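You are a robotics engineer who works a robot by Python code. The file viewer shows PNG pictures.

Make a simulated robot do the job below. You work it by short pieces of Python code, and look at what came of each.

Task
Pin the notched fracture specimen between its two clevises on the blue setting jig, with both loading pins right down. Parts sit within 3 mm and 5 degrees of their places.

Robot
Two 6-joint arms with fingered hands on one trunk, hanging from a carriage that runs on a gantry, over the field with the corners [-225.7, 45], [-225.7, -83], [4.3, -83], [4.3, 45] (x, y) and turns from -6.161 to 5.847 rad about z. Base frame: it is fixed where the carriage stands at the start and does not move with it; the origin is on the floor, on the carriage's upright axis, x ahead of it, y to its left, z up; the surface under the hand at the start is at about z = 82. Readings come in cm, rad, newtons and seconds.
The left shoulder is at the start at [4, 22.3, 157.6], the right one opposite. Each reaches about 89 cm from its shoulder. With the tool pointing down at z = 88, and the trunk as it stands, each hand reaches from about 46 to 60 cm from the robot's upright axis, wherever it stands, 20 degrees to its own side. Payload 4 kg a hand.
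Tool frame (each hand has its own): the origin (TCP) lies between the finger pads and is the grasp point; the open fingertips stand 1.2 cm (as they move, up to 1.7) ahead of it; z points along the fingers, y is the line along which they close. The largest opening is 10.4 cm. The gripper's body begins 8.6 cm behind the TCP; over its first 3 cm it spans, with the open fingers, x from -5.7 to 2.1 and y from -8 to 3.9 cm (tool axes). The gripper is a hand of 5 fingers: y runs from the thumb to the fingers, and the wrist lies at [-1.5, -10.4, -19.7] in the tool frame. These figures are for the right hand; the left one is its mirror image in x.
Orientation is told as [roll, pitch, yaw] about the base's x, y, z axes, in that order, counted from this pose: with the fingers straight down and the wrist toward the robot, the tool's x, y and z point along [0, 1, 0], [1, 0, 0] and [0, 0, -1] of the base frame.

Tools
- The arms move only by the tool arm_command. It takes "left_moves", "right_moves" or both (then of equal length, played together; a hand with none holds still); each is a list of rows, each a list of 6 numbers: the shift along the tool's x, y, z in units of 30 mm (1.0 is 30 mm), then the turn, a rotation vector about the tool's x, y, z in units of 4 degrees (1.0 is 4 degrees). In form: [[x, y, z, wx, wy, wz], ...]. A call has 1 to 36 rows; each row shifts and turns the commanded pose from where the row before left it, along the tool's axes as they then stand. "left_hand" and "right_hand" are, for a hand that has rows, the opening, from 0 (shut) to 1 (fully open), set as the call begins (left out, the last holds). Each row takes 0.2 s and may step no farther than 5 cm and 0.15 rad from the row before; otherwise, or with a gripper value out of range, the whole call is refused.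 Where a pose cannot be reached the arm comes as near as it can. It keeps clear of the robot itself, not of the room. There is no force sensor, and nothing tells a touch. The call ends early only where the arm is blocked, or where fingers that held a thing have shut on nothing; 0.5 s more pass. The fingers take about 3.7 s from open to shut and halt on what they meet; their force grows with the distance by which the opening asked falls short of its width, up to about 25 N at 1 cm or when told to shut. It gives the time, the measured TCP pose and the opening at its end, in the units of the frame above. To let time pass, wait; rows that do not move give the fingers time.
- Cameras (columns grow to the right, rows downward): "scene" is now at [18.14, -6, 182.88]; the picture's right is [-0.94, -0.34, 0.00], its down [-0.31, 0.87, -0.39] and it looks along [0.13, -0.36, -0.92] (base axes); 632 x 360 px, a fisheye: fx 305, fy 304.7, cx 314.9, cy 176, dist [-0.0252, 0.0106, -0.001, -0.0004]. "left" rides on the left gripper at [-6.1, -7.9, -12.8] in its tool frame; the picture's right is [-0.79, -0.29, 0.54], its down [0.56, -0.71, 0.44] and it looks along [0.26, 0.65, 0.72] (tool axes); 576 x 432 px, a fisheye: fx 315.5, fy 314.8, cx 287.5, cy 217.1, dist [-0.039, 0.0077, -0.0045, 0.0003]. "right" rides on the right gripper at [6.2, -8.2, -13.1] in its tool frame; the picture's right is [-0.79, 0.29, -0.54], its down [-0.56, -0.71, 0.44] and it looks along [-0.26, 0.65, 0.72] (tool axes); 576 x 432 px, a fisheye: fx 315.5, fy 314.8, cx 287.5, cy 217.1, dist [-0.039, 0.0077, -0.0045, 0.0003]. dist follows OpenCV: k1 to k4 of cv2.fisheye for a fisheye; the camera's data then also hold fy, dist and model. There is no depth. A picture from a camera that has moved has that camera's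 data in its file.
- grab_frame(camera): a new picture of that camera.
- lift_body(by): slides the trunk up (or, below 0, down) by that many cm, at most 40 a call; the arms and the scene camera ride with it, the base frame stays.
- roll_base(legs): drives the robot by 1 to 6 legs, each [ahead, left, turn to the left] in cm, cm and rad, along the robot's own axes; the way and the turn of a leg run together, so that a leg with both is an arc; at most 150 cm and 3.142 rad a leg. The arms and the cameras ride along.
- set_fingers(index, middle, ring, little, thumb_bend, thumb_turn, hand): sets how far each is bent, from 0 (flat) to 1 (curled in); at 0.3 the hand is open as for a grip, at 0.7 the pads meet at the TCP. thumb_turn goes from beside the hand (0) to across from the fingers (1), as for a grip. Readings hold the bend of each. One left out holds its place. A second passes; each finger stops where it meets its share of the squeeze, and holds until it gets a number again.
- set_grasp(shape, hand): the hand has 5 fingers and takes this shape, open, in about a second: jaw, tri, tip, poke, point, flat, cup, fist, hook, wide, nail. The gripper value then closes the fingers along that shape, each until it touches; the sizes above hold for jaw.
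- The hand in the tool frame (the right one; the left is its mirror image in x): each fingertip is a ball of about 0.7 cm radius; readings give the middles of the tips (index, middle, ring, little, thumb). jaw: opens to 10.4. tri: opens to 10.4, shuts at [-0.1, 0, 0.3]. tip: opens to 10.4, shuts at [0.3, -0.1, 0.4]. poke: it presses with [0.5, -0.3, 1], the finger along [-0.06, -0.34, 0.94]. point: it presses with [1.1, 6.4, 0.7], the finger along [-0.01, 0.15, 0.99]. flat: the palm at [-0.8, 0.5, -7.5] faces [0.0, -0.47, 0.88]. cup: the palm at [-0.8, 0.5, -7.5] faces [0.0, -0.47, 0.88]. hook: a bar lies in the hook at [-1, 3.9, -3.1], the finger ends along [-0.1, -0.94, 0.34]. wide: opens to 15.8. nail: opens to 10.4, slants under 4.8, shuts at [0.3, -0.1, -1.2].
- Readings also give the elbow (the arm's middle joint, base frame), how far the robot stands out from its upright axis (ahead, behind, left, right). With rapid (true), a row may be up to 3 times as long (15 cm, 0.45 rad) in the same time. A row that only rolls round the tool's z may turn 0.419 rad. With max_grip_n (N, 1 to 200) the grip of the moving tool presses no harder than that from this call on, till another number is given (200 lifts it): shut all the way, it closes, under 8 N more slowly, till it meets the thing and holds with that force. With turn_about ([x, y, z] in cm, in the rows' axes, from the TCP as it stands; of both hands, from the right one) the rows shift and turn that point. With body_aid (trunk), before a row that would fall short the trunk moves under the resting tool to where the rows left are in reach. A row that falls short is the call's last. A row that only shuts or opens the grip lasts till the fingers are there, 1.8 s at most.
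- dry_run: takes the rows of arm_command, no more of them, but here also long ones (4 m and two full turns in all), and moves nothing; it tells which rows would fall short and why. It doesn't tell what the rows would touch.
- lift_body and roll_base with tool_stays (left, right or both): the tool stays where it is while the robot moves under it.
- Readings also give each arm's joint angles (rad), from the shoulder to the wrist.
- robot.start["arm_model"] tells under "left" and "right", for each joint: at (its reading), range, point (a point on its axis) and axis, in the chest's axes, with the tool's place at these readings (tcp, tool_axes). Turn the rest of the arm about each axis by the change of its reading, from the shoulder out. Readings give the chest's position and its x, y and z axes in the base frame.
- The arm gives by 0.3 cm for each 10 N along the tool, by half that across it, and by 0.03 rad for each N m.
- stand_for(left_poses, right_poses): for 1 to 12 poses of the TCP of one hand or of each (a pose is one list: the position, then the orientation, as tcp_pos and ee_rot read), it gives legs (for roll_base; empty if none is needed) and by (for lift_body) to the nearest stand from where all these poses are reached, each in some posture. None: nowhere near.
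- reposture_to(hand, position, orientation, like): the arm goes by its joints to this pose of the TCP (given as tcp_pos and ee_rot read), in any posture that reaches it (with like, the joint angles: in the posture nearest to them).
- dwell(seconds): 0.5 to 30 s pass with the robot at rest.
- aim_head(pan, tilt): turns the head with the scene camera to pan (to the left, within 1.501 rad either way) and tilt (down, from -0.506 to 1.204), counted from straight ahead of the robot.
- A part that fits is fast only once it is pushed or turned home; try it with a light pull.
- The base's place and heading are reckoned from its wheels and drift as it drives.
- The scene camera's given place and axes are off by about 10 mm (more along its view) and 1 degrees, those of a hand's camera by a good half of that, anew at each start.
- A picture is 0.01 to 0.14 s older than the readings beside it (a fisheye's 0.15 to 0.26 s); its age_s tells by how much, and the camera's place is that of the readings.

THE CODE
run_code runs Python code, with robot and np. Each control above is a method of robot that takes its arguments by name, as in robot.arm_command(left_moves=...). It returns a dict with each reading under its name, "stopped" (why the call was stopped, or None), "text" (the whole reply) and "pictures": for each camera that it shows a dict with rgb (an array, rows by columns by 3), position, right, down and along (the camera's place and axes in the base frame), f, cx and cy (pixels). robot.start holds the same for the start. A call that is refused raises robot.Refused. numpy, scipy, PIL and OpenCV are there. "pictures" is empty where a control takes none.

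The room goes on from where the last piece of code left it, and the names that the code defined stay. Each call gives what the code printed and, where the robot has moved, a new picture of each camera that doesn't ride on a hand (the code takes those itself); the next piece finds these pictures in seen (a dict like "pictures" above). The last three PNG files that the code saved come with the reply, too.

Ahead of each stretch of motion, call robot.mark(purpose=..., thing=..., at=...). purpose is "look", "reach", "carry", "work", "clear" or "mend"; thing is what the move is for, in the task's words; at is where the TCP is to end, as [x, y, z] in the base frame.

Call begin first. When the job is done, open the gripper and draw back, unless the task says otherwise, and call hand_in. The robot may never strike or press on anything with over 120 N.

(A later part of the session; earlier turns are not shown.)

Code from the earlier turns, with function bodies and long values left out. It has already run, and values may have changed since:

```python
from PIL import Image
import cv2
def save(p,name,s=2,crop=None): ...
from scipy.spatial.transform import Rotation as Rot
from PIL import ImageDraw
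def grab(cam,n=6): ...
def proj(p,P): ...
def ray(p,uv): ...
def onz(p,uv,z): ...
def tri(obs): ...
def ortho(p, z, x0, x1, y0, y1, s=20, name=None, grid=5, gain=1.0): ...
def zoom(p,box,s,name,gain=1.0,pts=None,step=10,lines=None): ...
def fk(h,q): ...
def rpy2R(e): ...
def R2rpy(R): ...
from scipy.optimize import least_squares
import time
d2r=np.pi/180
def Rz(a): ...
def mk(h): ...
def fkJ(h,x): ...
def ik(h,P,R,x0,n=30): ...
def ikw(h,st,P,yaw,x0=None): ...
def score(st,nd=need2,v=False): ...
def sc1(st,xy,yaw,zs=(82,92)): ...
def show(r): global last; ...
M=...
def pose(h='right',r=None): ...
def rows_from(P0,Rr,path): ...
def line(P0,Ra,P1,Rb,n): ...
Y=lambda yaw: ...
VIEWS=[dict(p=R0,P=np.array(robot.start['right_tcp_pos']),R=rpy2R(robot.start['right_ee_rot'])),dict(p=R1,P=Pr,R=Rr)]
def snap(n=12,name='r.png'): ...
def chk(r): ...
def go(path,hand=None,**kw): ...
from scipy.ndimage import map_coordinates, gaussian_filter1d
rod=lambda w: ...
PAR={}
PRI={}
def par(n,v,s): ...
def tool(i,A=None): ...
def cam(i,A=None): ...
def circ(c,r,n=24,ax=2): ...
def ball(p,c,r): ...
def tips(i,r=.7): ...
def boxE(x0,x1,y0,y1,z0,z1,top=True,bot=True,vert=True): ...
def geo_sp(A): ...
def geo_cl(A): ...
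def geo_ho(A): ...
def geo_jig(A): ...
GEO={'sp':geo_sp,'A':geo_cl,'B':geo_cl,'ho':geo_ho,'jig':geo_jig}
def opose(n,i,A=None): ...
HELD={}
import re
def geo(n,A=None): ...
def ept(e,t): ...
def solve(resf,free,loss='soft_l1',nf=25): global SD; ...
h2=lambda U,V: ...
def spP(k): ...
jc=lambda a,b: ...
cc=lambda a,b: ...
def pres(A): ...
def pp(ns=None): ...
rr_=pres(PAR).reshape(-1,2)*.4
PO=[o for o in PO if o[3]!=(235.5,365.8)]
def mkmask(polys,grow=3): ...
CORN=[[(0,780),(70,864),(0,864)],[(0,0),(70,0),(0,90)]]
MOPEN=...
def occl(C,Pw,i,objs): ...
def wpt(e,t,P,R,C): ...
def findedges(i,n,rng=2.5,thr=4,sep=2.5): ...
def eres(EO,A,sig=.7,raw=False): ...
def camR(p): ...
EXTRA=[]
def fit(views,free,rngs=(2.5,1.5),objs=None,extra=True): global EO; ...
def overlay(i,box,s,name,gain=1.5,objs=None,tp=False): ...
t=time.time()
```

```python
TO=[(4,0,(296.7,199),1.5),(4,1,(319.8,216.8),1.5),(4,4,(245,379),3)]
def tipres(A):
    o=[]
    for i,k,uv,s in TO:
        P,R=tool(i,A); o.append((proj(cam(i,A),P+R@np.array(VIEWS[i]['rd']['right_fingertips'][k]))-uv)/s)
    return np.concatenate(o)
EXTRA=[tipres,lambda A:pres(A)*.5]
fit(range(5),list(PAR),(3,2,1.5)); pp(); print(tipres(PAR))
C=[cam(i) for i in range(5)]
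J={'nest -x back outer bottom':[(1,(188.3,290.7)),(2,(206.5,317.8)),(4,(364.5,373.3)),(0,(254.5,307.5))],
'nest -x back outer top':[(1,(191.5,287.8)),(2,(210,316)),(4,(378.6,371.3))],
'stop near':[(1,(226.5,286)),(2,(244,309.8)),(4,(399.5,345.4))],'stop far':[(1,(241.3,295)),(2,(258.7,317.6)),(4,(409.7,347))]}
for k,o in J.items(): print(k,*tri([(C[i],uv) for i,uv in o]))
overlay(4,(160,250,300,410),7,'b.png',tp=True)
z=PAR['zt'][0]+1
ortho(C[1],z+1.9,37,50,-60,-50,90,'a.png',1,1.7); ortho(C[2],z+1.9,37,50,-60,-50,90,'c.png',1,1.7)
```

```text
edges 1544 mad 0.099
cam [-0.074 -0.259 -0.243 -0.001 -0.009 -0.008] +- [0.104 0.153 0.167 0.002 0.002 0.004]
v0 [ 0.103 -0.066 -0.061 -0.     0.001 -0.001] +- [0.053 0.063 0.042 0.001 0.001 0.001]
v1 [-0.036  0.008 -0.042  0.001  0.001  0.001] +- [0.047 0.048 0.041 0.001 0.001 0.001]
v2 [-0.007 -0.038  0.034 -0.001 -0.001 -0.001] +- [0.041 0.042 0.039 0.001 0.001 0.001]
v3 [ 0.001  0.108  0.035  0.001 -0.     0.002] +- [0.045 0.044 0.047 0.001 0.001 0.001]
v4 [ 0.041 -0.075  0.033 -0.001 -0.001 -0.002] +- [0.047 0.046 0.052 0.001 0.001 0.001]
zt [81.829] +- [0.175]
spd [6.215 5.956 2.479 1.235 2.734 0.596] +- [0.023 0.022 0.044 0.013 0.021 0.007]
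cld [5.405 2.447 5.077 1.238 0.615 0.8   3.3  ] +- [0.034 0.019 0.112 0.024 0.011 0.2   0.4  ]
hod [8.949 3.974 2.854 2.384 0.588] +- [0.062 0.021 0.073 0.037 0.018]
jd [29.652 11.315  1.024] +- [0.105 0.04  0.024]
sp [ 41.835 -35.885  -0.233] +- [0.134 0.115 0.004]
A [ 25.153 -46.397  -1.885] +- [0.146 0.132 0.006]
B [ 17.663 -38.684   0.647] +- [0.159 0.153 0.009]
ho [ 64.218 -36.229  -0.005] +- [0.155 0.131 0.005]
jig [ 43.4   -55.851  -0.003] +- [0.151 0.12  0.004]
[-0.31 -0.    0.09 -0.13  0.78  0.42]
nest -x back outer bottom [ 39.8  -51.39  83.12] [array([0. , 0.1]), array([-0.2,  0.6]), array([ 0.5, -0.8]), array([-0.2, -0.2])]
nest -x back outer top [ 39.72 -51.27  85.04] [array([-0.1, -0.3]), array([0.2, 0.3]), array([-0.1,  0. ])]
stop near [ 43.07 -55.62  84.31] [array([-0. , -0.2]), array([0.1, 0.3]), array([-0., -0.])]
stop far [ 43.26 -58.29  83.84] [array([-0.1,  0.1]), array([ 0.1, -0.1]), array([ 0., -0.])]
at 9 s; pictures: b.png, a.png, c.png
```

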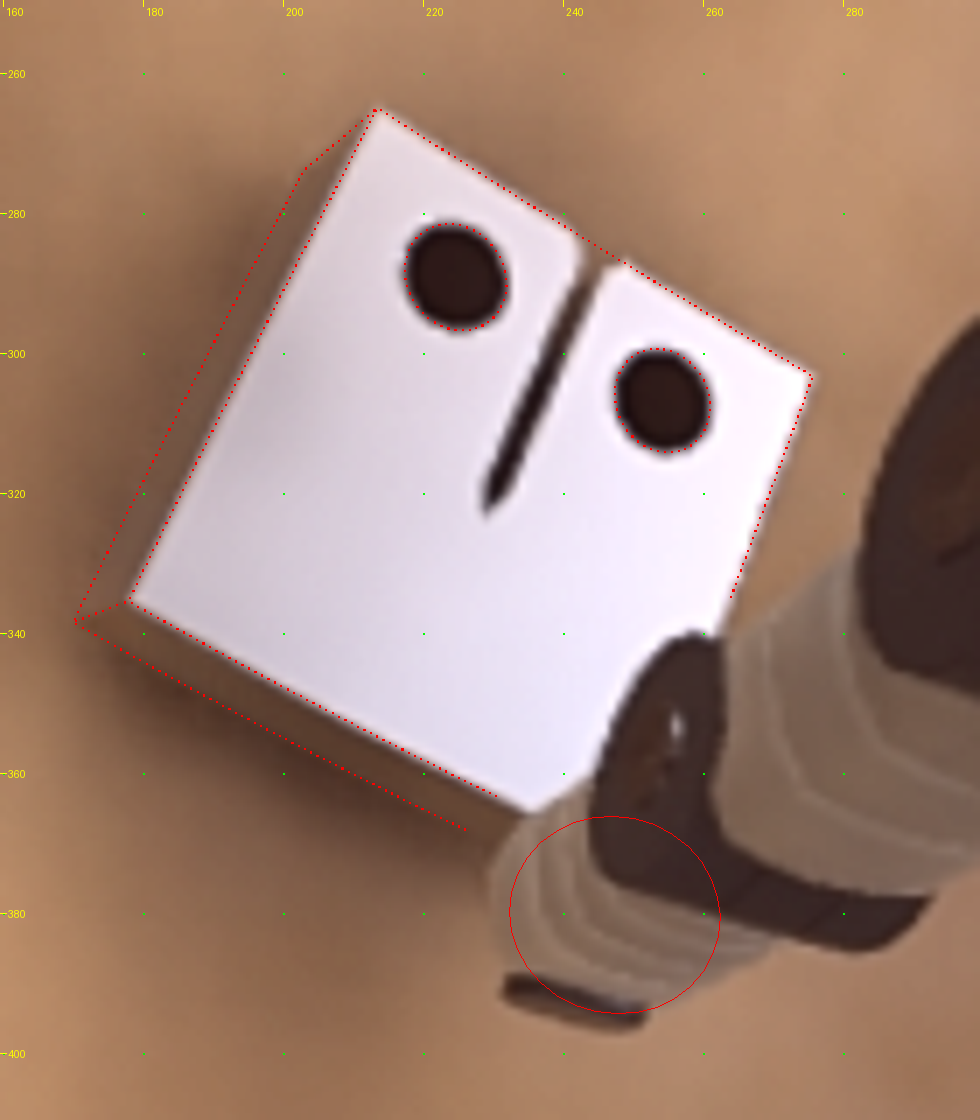

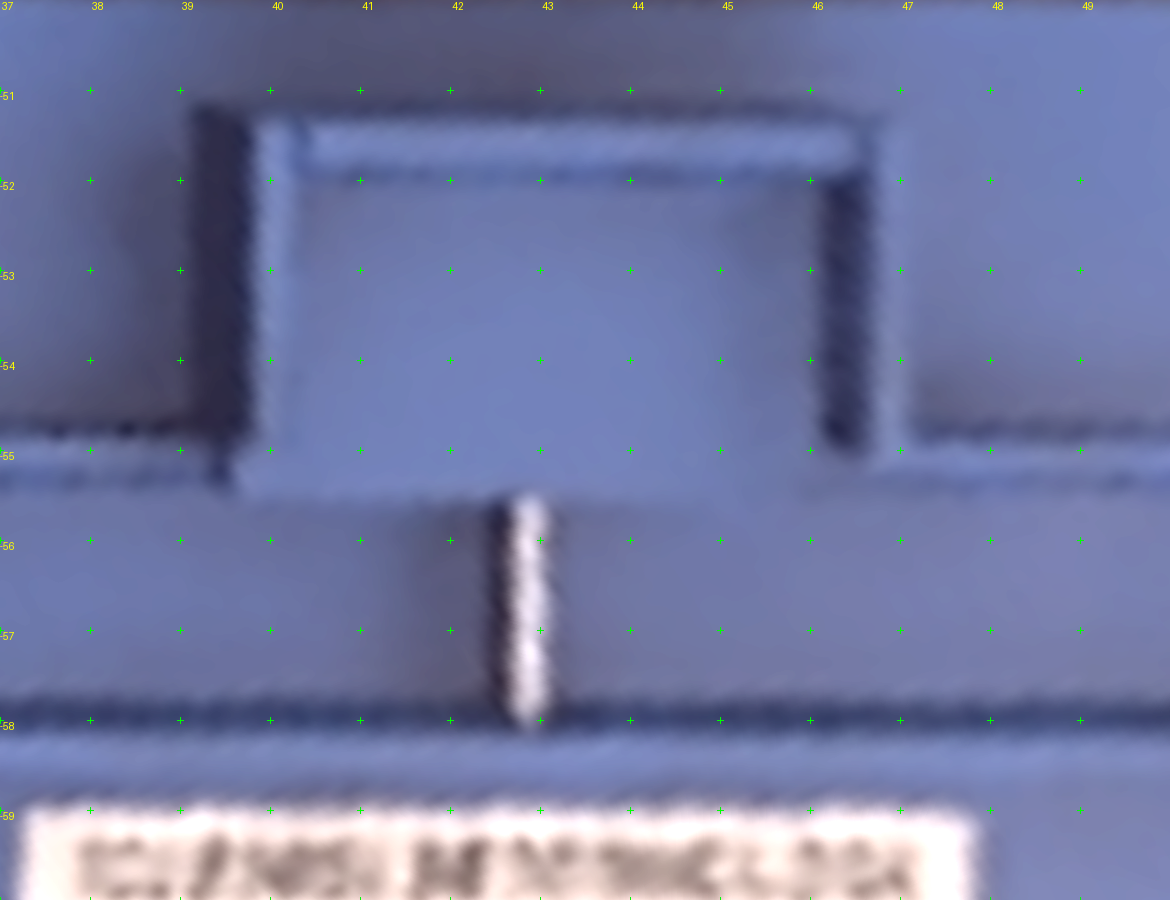

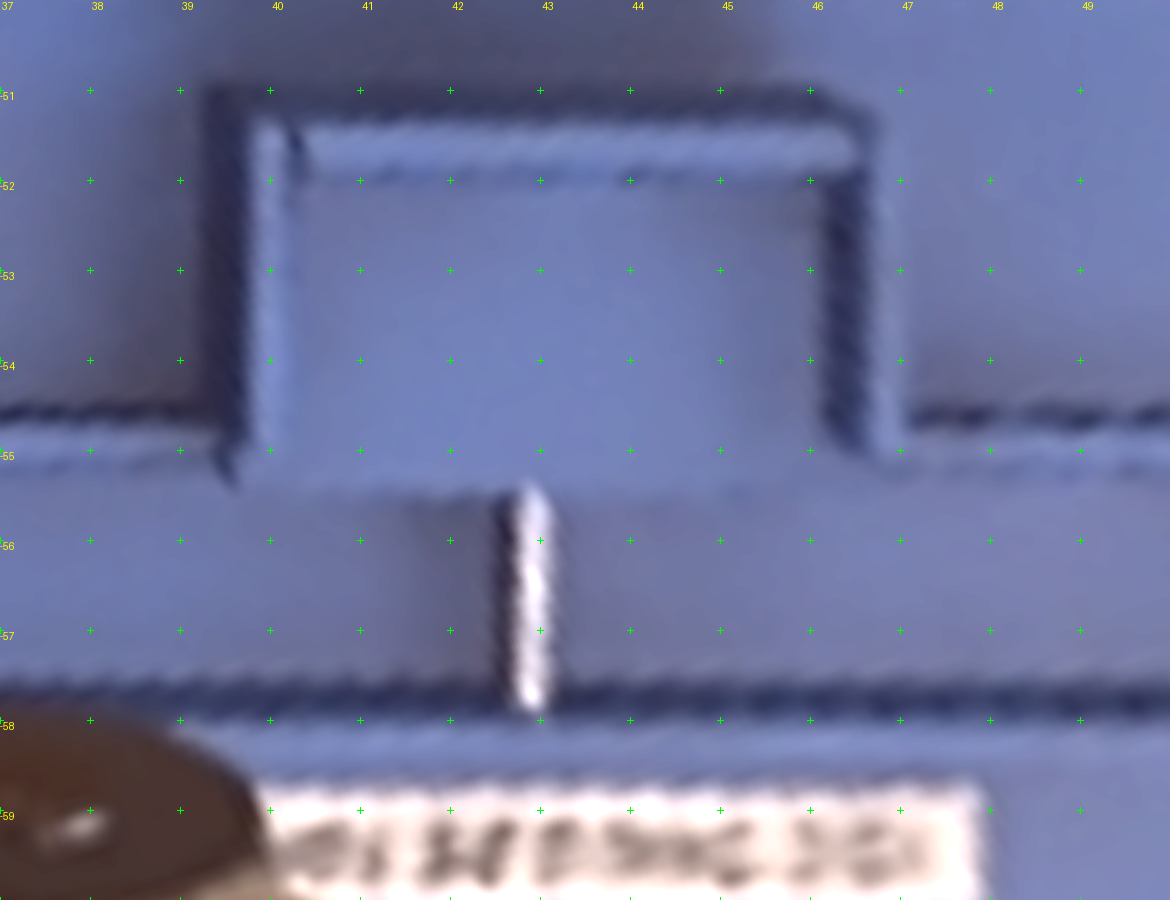

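```python
robot.mark(purpose='reach',thing='notched fracture specimen',at=[41.85,-35.83,84.6])
r=go(line(*pose(),[41.85,-35.83,84.6],Y(-13.4),6),hand=0.74); print(r['right_fingertips'])
p=snap()
```

```text
t 10.3 stop None | R [41.68, -35.89, 84.55] [  0.29  -0.06 -13.58] gap 7.94 q [-0.283, -0.112, 0.0, 1.801, -0.267, -0.887, 0.272]
  chest [3.33, -9.79, 141.59] err [-0.17 -0.06 -0.05]
[[1.01, 4.49, 0.4], [-1.1, 4.61, 0.38], [-2.52, -0.68, -5.5], [-4.21, -1.07, -6.22], [0.0, -4.74, 0.36]]
view 5
at 10 s; pictures: scene, r.png
```

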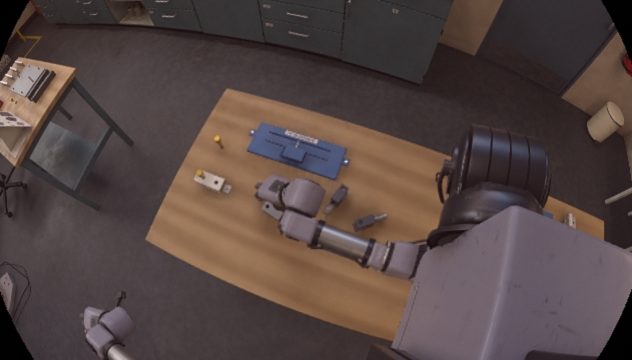

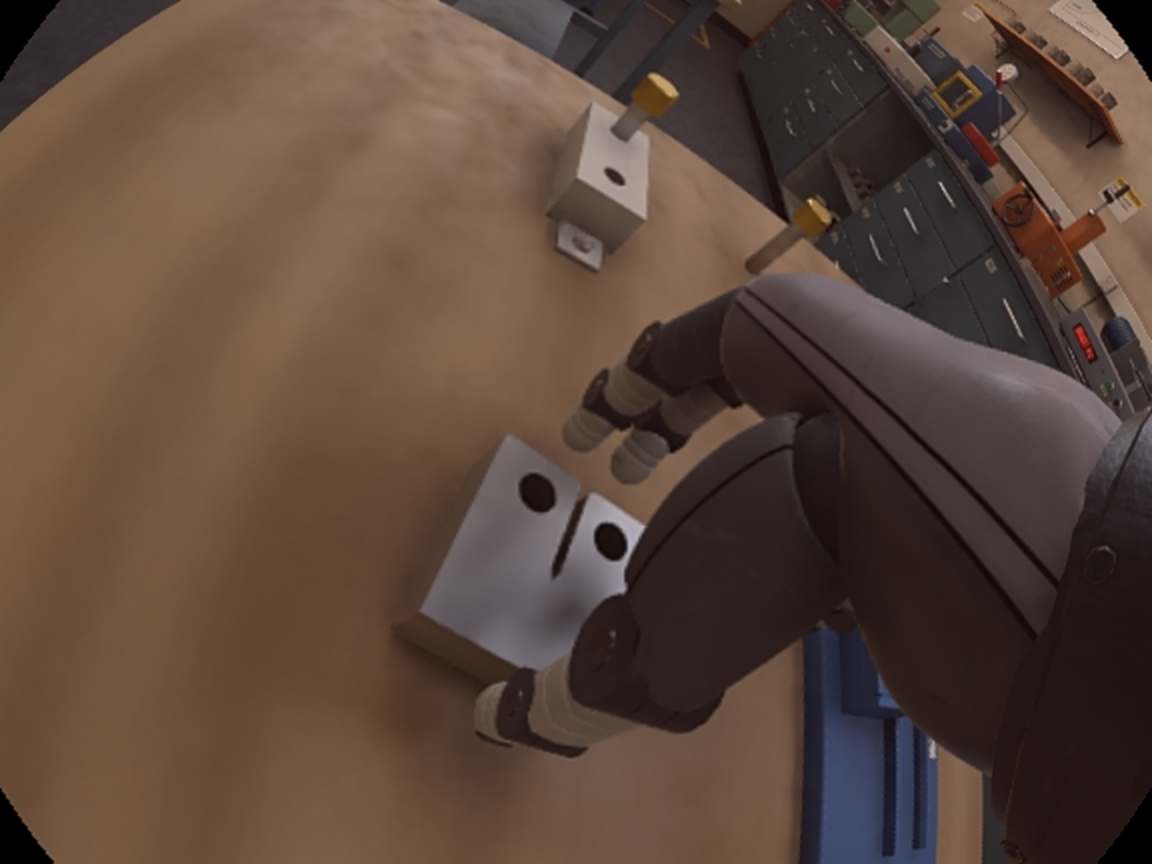

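```python
def automask(i):
    m=mkmask([[(735,290),(765,270),(830,275),(1060,365),(1152,410),(1152,864),(995,864),(990,775),(900,715),(860,635),(820,630),(720,690),(660,700),(622,578),(630,540),(690,460),(740,420),(690,440),(630,380),(640,325)]]+CORN,2).astype(np.uint8)
    T=tips(i,.9)
    def hull(*a): cv2.fillConvexPoly(m,cv2.convexHull(np.round(np.vstack(a)).astype(np.int32)),1)
    hull(T[0],[(298,184),(320,165),(335,200)]); hull(T[1],[(318,205),(345,220)])
    c=T[2].mean(0); j=c*.35+np.array([325,300])*.65
    hull(T[2],c+[[20,-25],[40,25]],j+[[-15,-15],[0,-30],[20,-35],[65,25],[40,48]])
    return m>0
OBJ=['sp','A','B','ho','jig']
def reg(objs=None):
    i=len(VIEWS)-1; tool(i); VIEWS[i]['obj']=list(objs or OBJ); VIEWS[i]['mask']=automask(i); return i
i=reg()
TO+=[(5,0,h2(584,430),1.5),(5,1,h2(632,462),1.5)]
fit(range(6),list(PAR),(3,2,1.5)); pp(); print(tipres(PAR))
overlay(5,(180,170,380,400),5,'b.png',tp=True)
P,R=tool(5); Po,Ro=opose('sp',5); print(P,R2rpy(R)/d2r,R.T@(Po-P))
zoom(cam(5),(390,295,490,432),8,'a.png',1.7)
```

```text
edges 1612 mad 0.103
cam [-0.067 -0.295 -0.307 -0.002 -0.008 -0.008] +- [0.093 0.149 0.156 0.002 0.002 0.004]
v0 [ 0.095 -0.064 -0.061 -0.     0.001 -0.   ] +- [0.05  0.062 0.042 0.001 0.001 0.001]
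v1 [-0.039  0.005 -0.046  0.001  0.001  0.001] +- [0.047 0.047 0.041 0.001 0.001 0.001]
v2 [-0.011 -0.039  0.034 -0.001 -0.001 -0.001] +- [0.041 0.042 0.039 0.001 0.001 0.001]
v3 [-0.001  0.117  0.037  0.001 -0.     0.003] +- [0.044 0.041 0.046 0.001 0.001 0.001]
v4 [ 0.045 -0.054  0.022 -0.001 -0.001 -0.002] +- [0.039 0.036 0.042 0.001 0.001 0.001]
zt [81.859] +- [0.158]
spd [6.222 5.96  2.478 1.236 2.735 0.596] +- [0.021 0.019 0.042 0.013 0.019 0.007]
cld [5.409 2.449 5.082 1.239 0.616 0.8   3.3  ] +- [0.033 0.019 0.111 0.024 0.011 0.2   0.4  ]
hod [8.959 3.979 2.852 2.387 0.591] +- [0.058 0.02  0.067 0.036 0.018]
jd [29.678 11.329  1.025] +- [0.094 0.035 0.024]
sp [ 41.823 -35.844  -0.232] +- [0.125 0.104 0.004]
A [ 25.127 -46.371  -1.885] +- [0.136 0.124 0.006]
B [ 17.629 -38.656   0.648] +- [0.144 0.144 0.009]
ho [ 64.239 -36.179  -0.004] +- [0.14  0.122 0.005]
jig [ 43.393 -55.82   -0.003] +- [0.145 0.111 0.004]
v5 [ 0.005 -0.026  0.013  0.    -0.    -0.001] +- [0.045 0.041 0.049 0.001 0.001 0.001]
[-0.46  0.22 -0.09  0.04  0.76  0.28 -0.52 -0.53  0.93  0.24]
[ 41.79 -35.99  84.43] [ -0.01  -0.05 -13.59] [ 0.15 -0.01  2.57]
at 10 s; pictures: b.png, a.png
```

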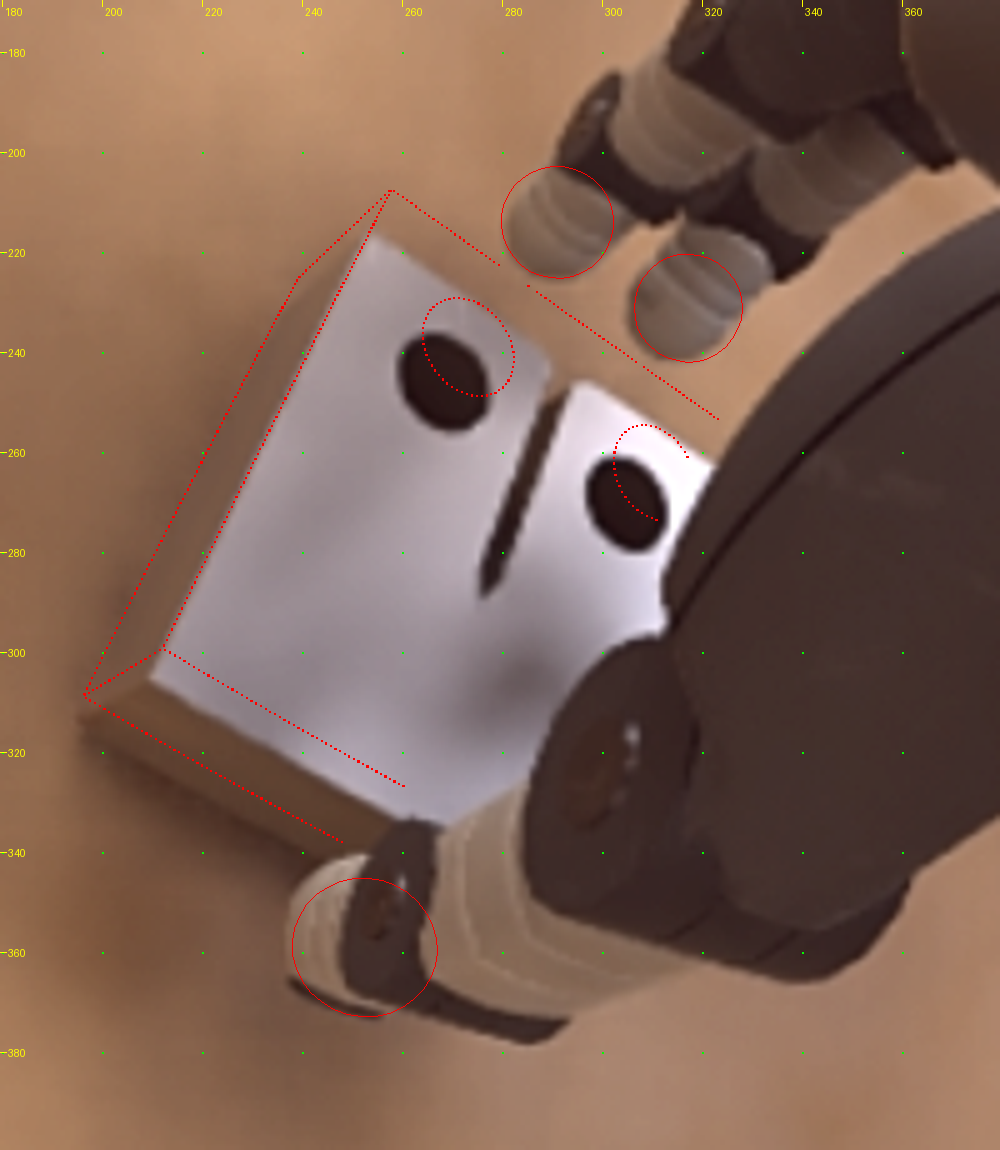

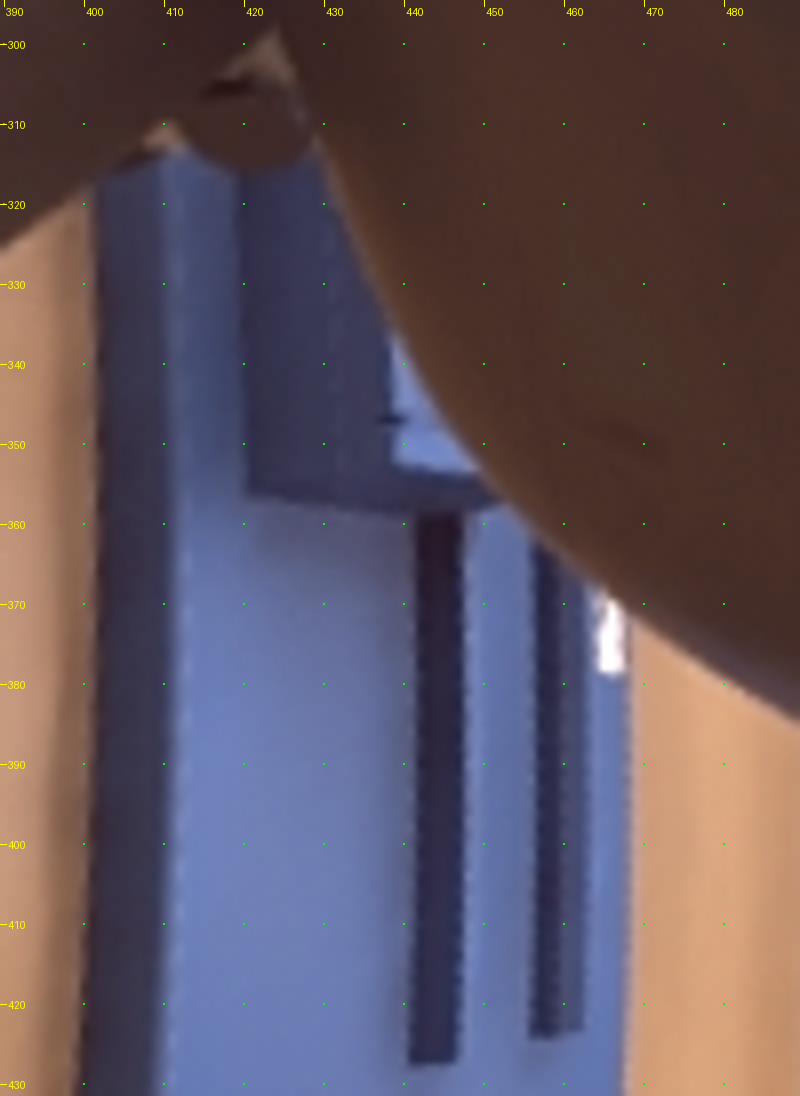

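```python
for k,uv in {'h1':(268.2,245.8),'h2':(304.8,270.3),'c1':(209.3,305),'c4':(253.8,215.8)}.items(): PO.append((5,'sp',spP(k),uv))
PO.append((5,'ho',lambda A:(-A['hod'][3],0,A['hod'][2]),h2(614.5,176)))
for i in range(1,6): PRI['v%d'%i][1][:]=[.12]*3+[.003]*3
solve(lambda A:np.r_[pres(A),tipres(A)],list(PAR)); print(np.std(pres(PAR))*.4); 
fit(range(6),list(PAR),(3,2,1.5)); pp(); print(tipres(PAR))
for i in range(6): print(i,VIEWS[i]['P'],VIEWS[i]['Pt'],tool(i)[0],R2rpy(VIEWS[i]['R'])/d2r,R2rpy(VIEWS[i]['Rt'])/d2r,R2rpy(tool(i)[1])/d2r)
overlay(5,(180,30,490,432),3,'b.png',tp=True); overlay(4,(160,70,440,432),3,'a.png',tp=True)
P,R=tool(5); Po,Ro=opose('sp',5); print(P,R2rpy(R)/d2r,R.T@(Po-P))
print([robot.grab_frame(camera='right')['pictures']['right']['position'] for _ in range(3)],VIEWS[5]['p']['position'])
```

```text
0.264606068756006
edges 1865 mad 0.104
cam [-0.012 -0.344 -0.358 -0.002 -0.009 -0.006] +- [0.103 0.153 0.163 0.002 0.002 0.005]
v0 [-0.045 -0.092 -0.06  -0.001  0.001 -0.   ] +- [0.076 0.085 0.049 0.001 0.001 0.002]
v1 [-0.143 -0.134 -0.03   0.     0.001  0.001] +- [0.081 0.082 0.062 0.002 0.002 0.002]
v2 [-0.088 -0.113  0.044 -0.002 -0.001 -0.   ] +- [0.071 0.072 0.058 0.002 0.002 0.001]
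v3 [ 0.017  0.155  0.032  0.002 -0.     0.003] +- [0.073 0.07  0.077 0.002 0.002 0.002]
v4 [ 0.087 -0.017 -0.218 -0.002 -0.001 -0.002] +- [0.066 0.066 0.07  0.002 0.002 0.002]
zt [81.405] +- [0.198]
spd [6.292 6.031 2.495 1.25  2.777 0.613] +- [0.028 0.026 0.033 0.011 0.018 0.006]
cld [5.473 2.478 5.15  1.254 0.624 0.8   3.3  ] +- [0.037 0.021 0.118 0.024 0.011 0.2   0.4  ]
hod [9.08  4.024 2.88  2.422 0.6  ] +- [0.067 0.022 0.06  0.035 0.015]
jd [30.041 11.497  1.059] +- [0.13  0.048 0.016]
sp [ 41.893 -35.872  -0.233] +- [0.147 0.117 0.005]
A [ 24.975 -46.501  -1.886] +- [0.153 0.149 0.007]
B [ 17.398 -38.683   0.647] +- [0.164 0.171 0.01 ]
ho [ 64.589 -36.244  -0.007] +- [0.193 0.152 0.006]
jig [ 43.451 -56.094  -0.005] +- [0.172 0.14  0.005]
v5 [ 0.145  0.13   0.41   0.003 -0.004 -0.002] +- [0.07  0.068 0.085 0.002 0.002 0.002]
[-0.46  0.27 -0.15  0.02  0.98  0.05 -0.48 -0.51  0.9   0.19]
0 [ 29.75 -42.1  110.28] [ 29.77 -42.09 110.35] [ 29.72 -42.19 110.29] [-0.06 -0.06  0.06] [-0.01 -0.09 -0.04] [-0.05 -0.04 -0.05]
1 [ 33.12 -51.98 110.28] [ 33.11 -51.93 110.29] [ 32.97 -52.06 110.26] [-0.06 -0.06  0.06] [-0.11 -0.05 -0.07] [-0.1   0.04  0.02]
2 [ 35.48 -47.9  109.8 ] [ 35.48 -47.86 109.76] [ 35.39 -47.97 109.8 ] [ 0.11 -0.06 -3.21] [ 0.11 -0.06 -3.12] [-0.02 -0.09 -3.15]
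3 [ 42.6  -35.54 108.03] [ 42.66 -35.61 108.  ] [ 42.68 -35.45 108.04] [ -0.23   0.29 -13.69] [ -0.23   0.29 -13.63] [ -0.13   0.28 -13.44]
4 [ 42.67 -35.4   92.17] [ 42.58 -35.43  92.16] [ 42.67 -35.44  91.95] [ -0.11   0.17 -13.69] [ -0.11   0.2  -13.62] [ -0.21   0.11 -13.71]
5 [ 41.68 -35.89  84.55] [ 41.79 -35.97  84.42] [ 41.93 -35.84  84.83] [  0.29  -0.06 -13.58] [ -0.02  -0.03 -13.53] [  0.18  -0.22 -13.64]
[ 41.93 -35.84  84.83] [  0.18  -0.22 -13.64] [-0.05 -0.04  3.42]
[array([ 35.26, -28.01,  97.57]), array([ 35.26, -28.01,  97.57]), array([ 35.26, -28.01,  97.57])] [ 35.26 -28.01  97.57]
at 10 s; pictures: b.png, a.png
```

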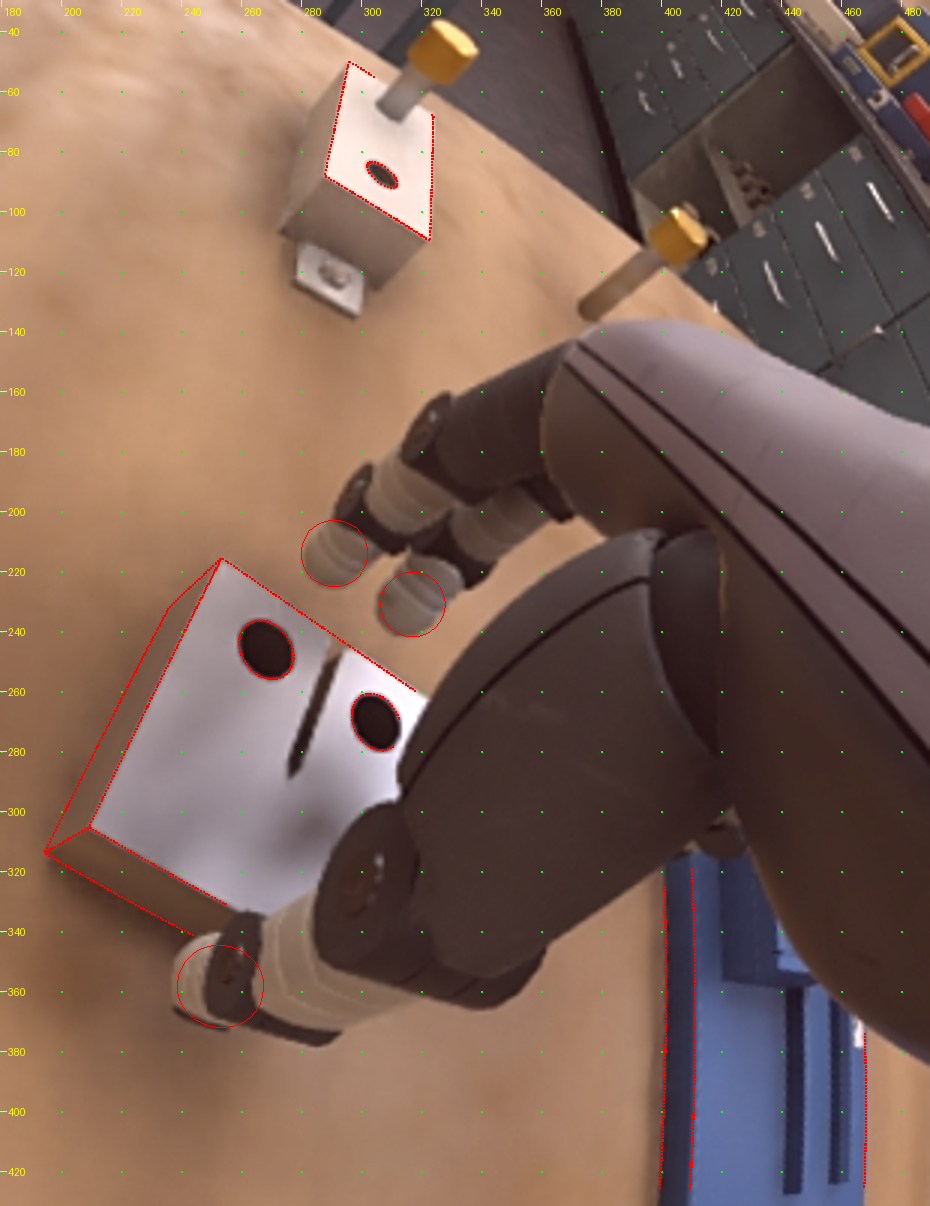

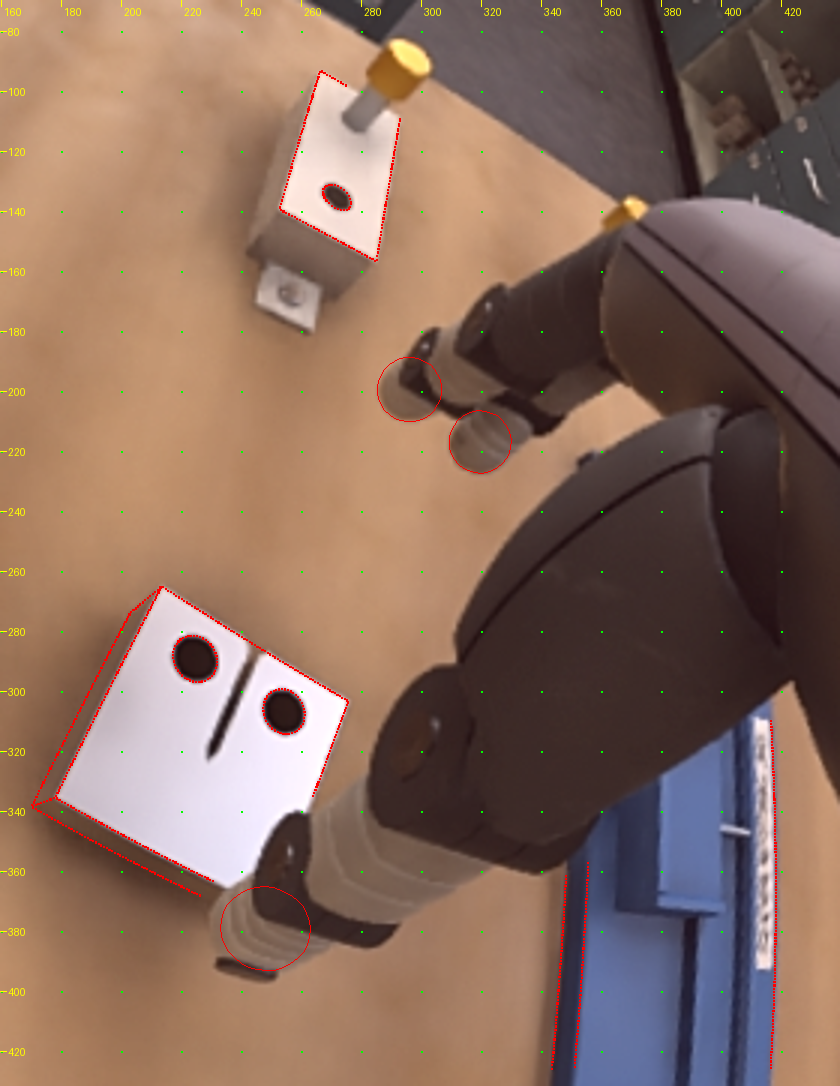

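```python
p=grab('right',10); print(p['age_s'],p['position'],np.abs(p['rgb'].astype(float)-VIEWS[5]['p']['rgb']).mean())
a=zoom(p,(180,170,380,400),3,None); b=zoom(VIEWS[5]['p'],(180,170,380,400),3,None)
Image.fromarray(np.hstack([a,b])).save('a.png')
```

```text
0.185 [ 35.26 -28.01  97.57] 1.7316341949588476
at 10 s; pictures: a.png
```

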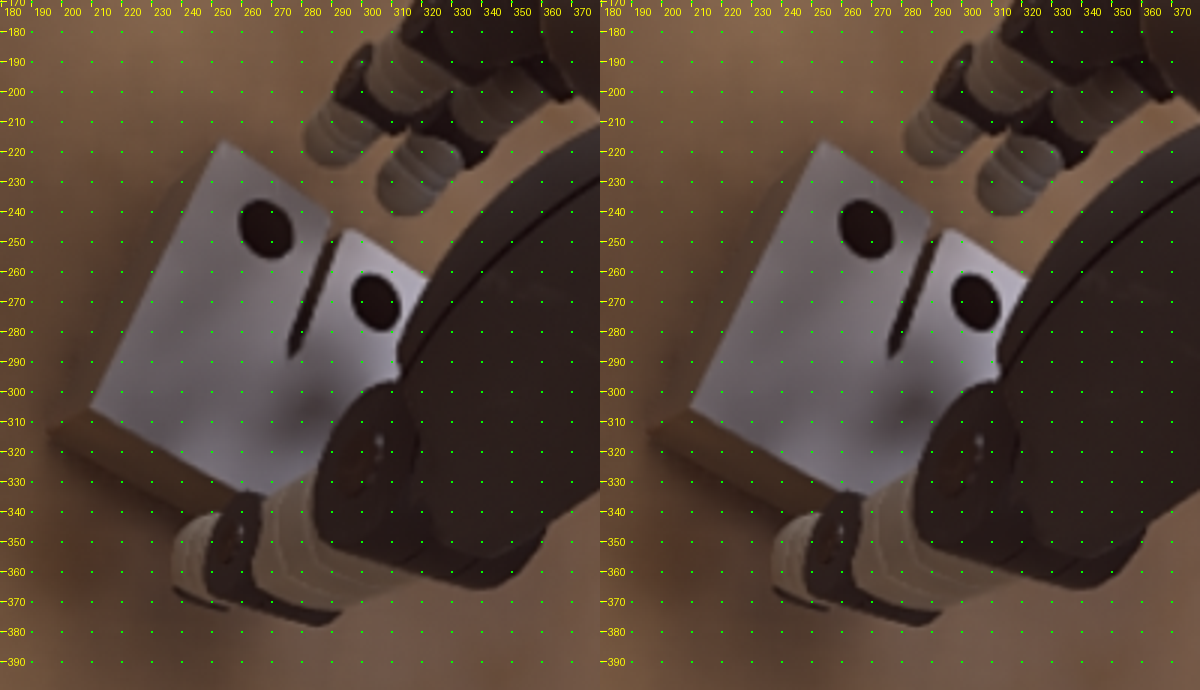

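```python
r=robot.dwell(seconds=0.5); show(r); print(r['right_fingertips'])
p=snap(name=None); print(p['age_s'],p['position'],np.abs(p['rgb'].astype(float)-VIEWS[5]['p']['rgb']).mean())
a=zoom(p,(180,170,380,400),3,None); b=zoom(VIEWS[5]['p'],(180,170,380,400),3,None)
Image.fromarray(np.hstack([a,b])).save('a.png')
```

```text
t 10.8 stop None | R [41.76, -35.95, 84.56] [  0.29  -0.17 -13.64] gap 7.94 q [-0.283, -0.112, 0.0, 1.803, -0.269, -0.887, 0.272]
[[1.01, 4.49, 0.4], [-1.1, 4.61, 0.38], [-2.56, -0.71, -5.58], [-4.21, -1.07, -6.22], [0.0, -4.74, 0.36]]
view 6
0.163 [ 35.28 -28.01  97.62] 3.343128429355281
at 11 s; pictures: scene, a.png
```

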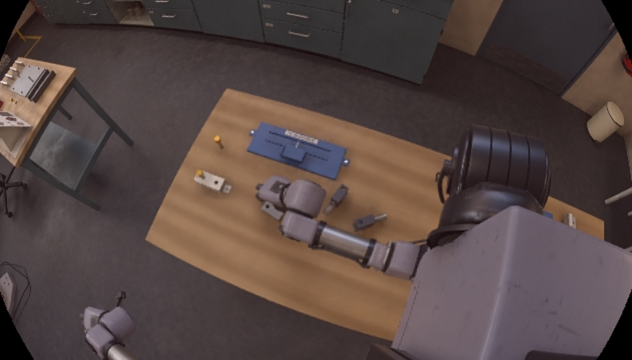

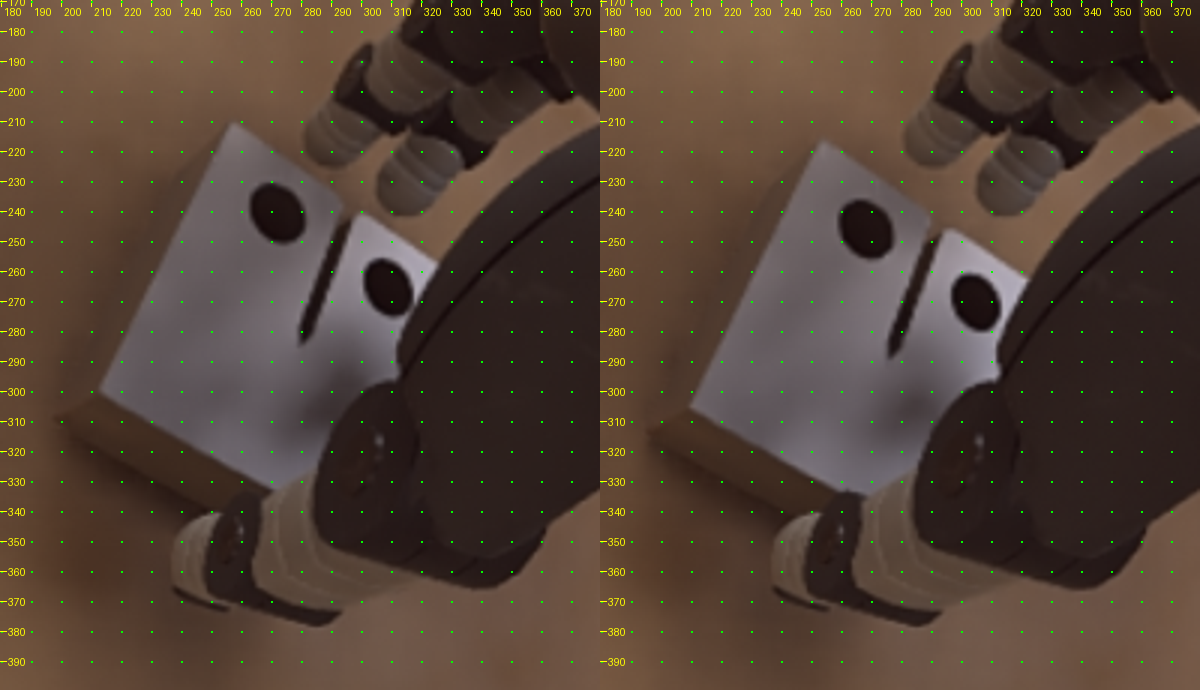

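```python
reg()
for i in (2,3,5): PRI['v%d'%i][1][:]=[1.]*3+[.02]*3
PRI['v1'][1][:]=[.3,.3,.08,.002,.002,.002]; PRI['v0'][1][:]=[.2,.2,.08,.002,.002,.004]; PRI['v4'][1][:]=[.07]*3+[.002]*3;PRI['v6'][1][:]=[.07]*3+[.002]*3
for k,uv in {'h1':(272,240.5),'h2':(309,265.3),'c1':(212.8,300),'c4':(257.5,210)}.items(): PO.append((6,'sp',spP(k),uv))
solve(lambda A:np.r_[pres(A),tipres(A)],list(PAR)); print(np.std(pres(PAR))*.4); 
fit(range(7),list(PAR),(3,2,1.5)); pp(); print(tipres(PAR))
overlay(6,(180,30,490,432),3,'b.png',tp=True); overlay(4,(160,70,440,432),3,'a.png',tp=True)
P,R=tool(6); Po,Ro=opose('sp',6); print(P,R2rpy(R)/d2r,R.T@(Po-P))
```

```text
0.24117602909296904
edges 2189 mad 0.102
cam [-0.052 -0.325 -0.216 -0.007 -0.008 -0.005] +- [0.106 0.153 0.162 0.002 0.002 0.005]
v0 [-0.147 -0.134 -0.033 -0.001  0.001  0.001] +- [0.093 0.102 0.06  0.002 0.001 0.001]
v1 [-0.306 -0.16   0.007  0.     0.     0.001] +- [0.118 0.112 0.06  0.002 0.002 0.001]
v2 [-0.254 -0.149  0.106 -0.002 -0.002 -0.001] +- [0.11  0.108 0.07  0.002 0.002 0.001]
v3 [-0.113  0.101  0.207  0.003 -0.001  0.005] +- [0.099 0.088 0.134 0.004 0.004 0.002]
v4 [ 0.065 -0.042 -0.044 -0.001 -0.    -0.   ] +- [0.049 0.049 0.047 0.001 0.001 0.001]
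zt [81.516] +- [0.187]
spd [6.293 6.022 2.472 1.251 2.773 0.618] +- [0.028 0.025 0.027 0.01  0.016 0.005]
cld [5.448 2.465 5.106 1.249 0.62  0.8   3.3  ] +- [0.036 0.02  0.115 0.024 0.011 0.2   0.4  ]
hod [9.151 4.026 2.887 2.44  0.606] +- [0.069 0.022 0.051 0.034 0.014]
jd [30.046 11.471  1.059] +- [0.124 0.042 0.013]
sp [ 41.97  -35.939  -0.234] +- [0.137 0.118 0.006]
A [ 25.054 -46.51   -1.888] +- [0.15  0.167 0.007]
B [ 17.53  -38.72    0.647] +- [0.152 0.19  0.01 ]
ho [ 64.729 -36.334  -0.008] +- [0.185 0.159 0.006]
jig [ 43.52  -56.108  -0.009] +- [0.175 0.145 0.006]
v5 [ 0.151  0.113  0.598  0.003 -0.002 -0.001] +- [0.051 0.05  0.062 0.002 0.002 0.002]
v6 [-0.026  0.069  0.058  0.001 -0.002 -0.001] +- [0.05  0.049 0.057 0.001 0.001 0.001]
[-0.6   0.2  -0.18  0.    1.06  0.47 -0.6  -0.53  0.9   0.21]
[ 41.8  -35.9   84.54] [  0.09  -0.18 -13.59] [0.   0.17 3.02]
at 11 s; pictures: b.png, a.png
```

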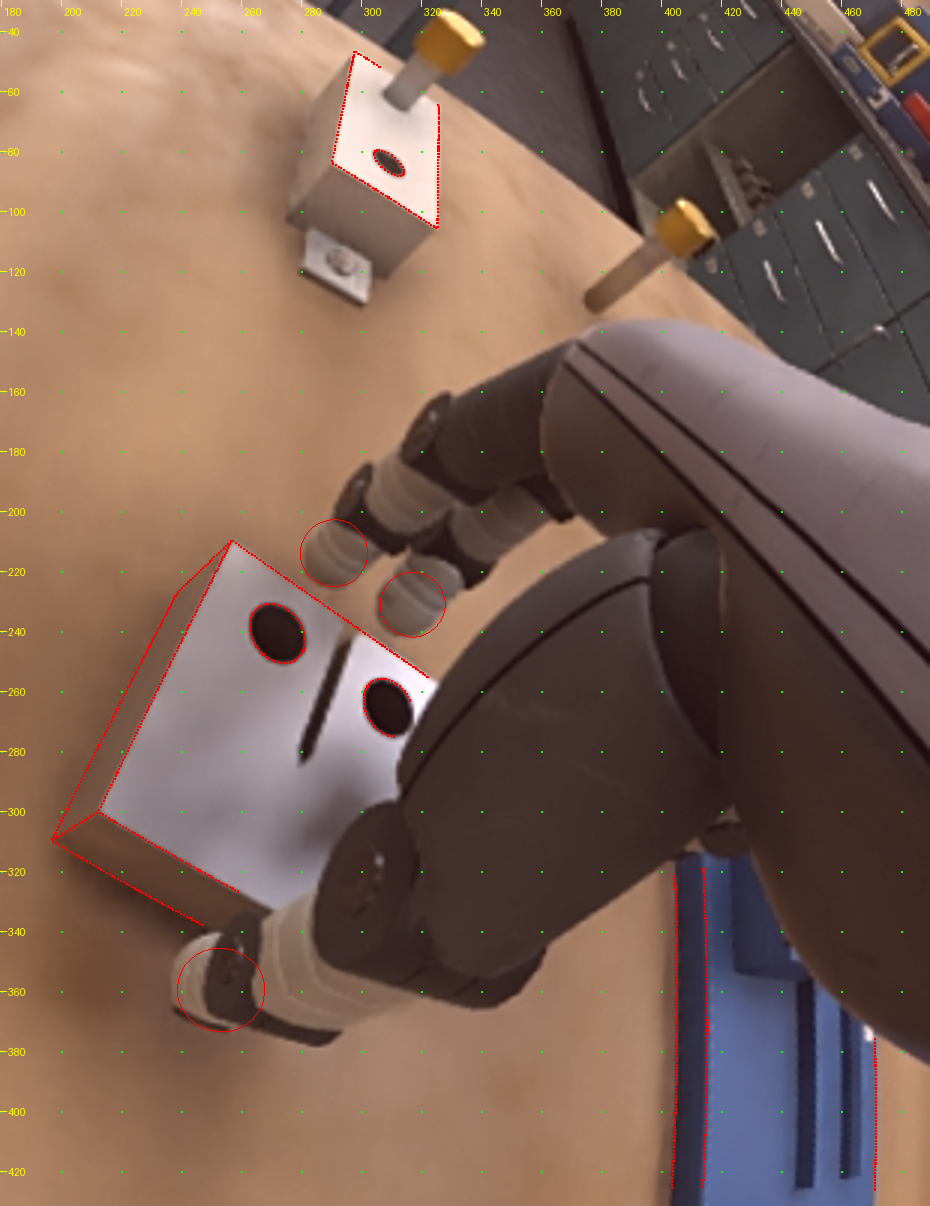

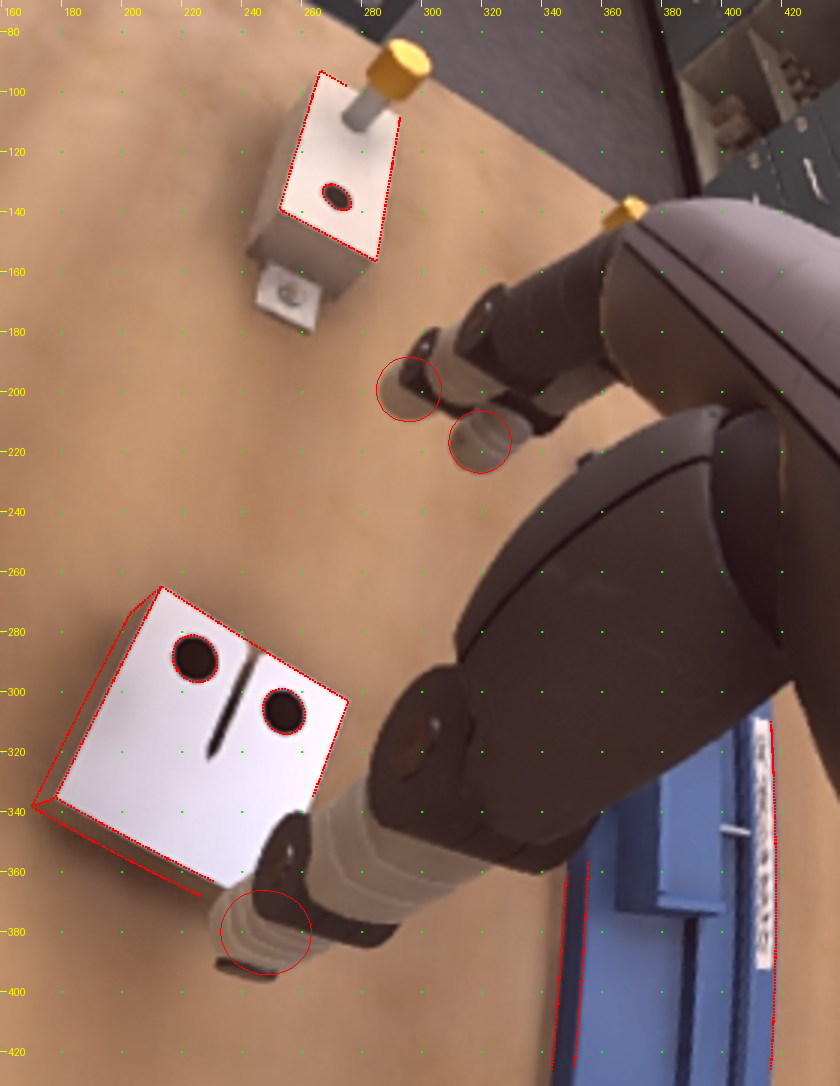

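```python
PRI['spd'][1][:]=[.005,.005,.02,.005,.005,.03]
def rel(dp,n=1,dw=(0,0,0),hand=None,pad=0,**kw):
    P,R=pose(); path=line(P,R,P+np.array(dp),rod(np.array(dw)*d2r)@R,n); path+=[path[-1]]*pad; return go(path,hand,**kw)
def look(objs=None,name='r.png',n=12):
    r=robot.dwell(seconds=0.5); show(r); snap(n,name); return reg(objs)
robot.mark(purpose='reach',thing='notched fracture specimen',at=[42,-35.95,83.75])
rel([0.22,-0.03,-0.8])
r=rel([0,0,0],hand=0,pad=1); print(r['right_fingertips'])
i=look(); print(last['right_fingertips'])
overlay(i,(180,170,380,400),5,'r.png',tp=True)
```

```text
t 11.3 stop None | R [42.13, -36.04, 83.8] [  0.29  -0.17 -13.64] gap 7.94 q [-0.271, -0.105, 0.0, 1.765, -0.269, -0.864, 0.286]
  chest [3.35, -9.79, 141.59] err [ 0.15 -0.06  0.04]
t 13.6 stop None | R [42.17, -36.02, 83.85] [  0.29  -0.17 -13.64] gap 5.64 q [-0.271, -0.105, 0.0, 1.765, -0.271, -0.864, 0.286]
  chest [3.35, -9.79, 141.59] err [0.04 0.02 0.05]
[[0.83, 2.89, 0.35], [-1.0, 3.13, 0.4], [-2.57, -0.69, -6.32], [-4.19, -1.02, -6.71], [-0.02, -4.1, 0.3]]
t 14.1 stop None | R [42.17, -36.02, 83.85] [  0.29  -0.17 -13.64] gap 5.64 q [-0.271, -0.105, 0.0, 1.765, -0.271, -0.864, 0.286]
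view 7
[[0.83, 2.89, 0.35], [-1.0, 3.13, 0.4], [-2.69, -0.42, -6.54], [-4.38, -0.81, -7.04], [-0.02, -4.1, 0.3]]
at 14 s; pictures: scene, r.png
```

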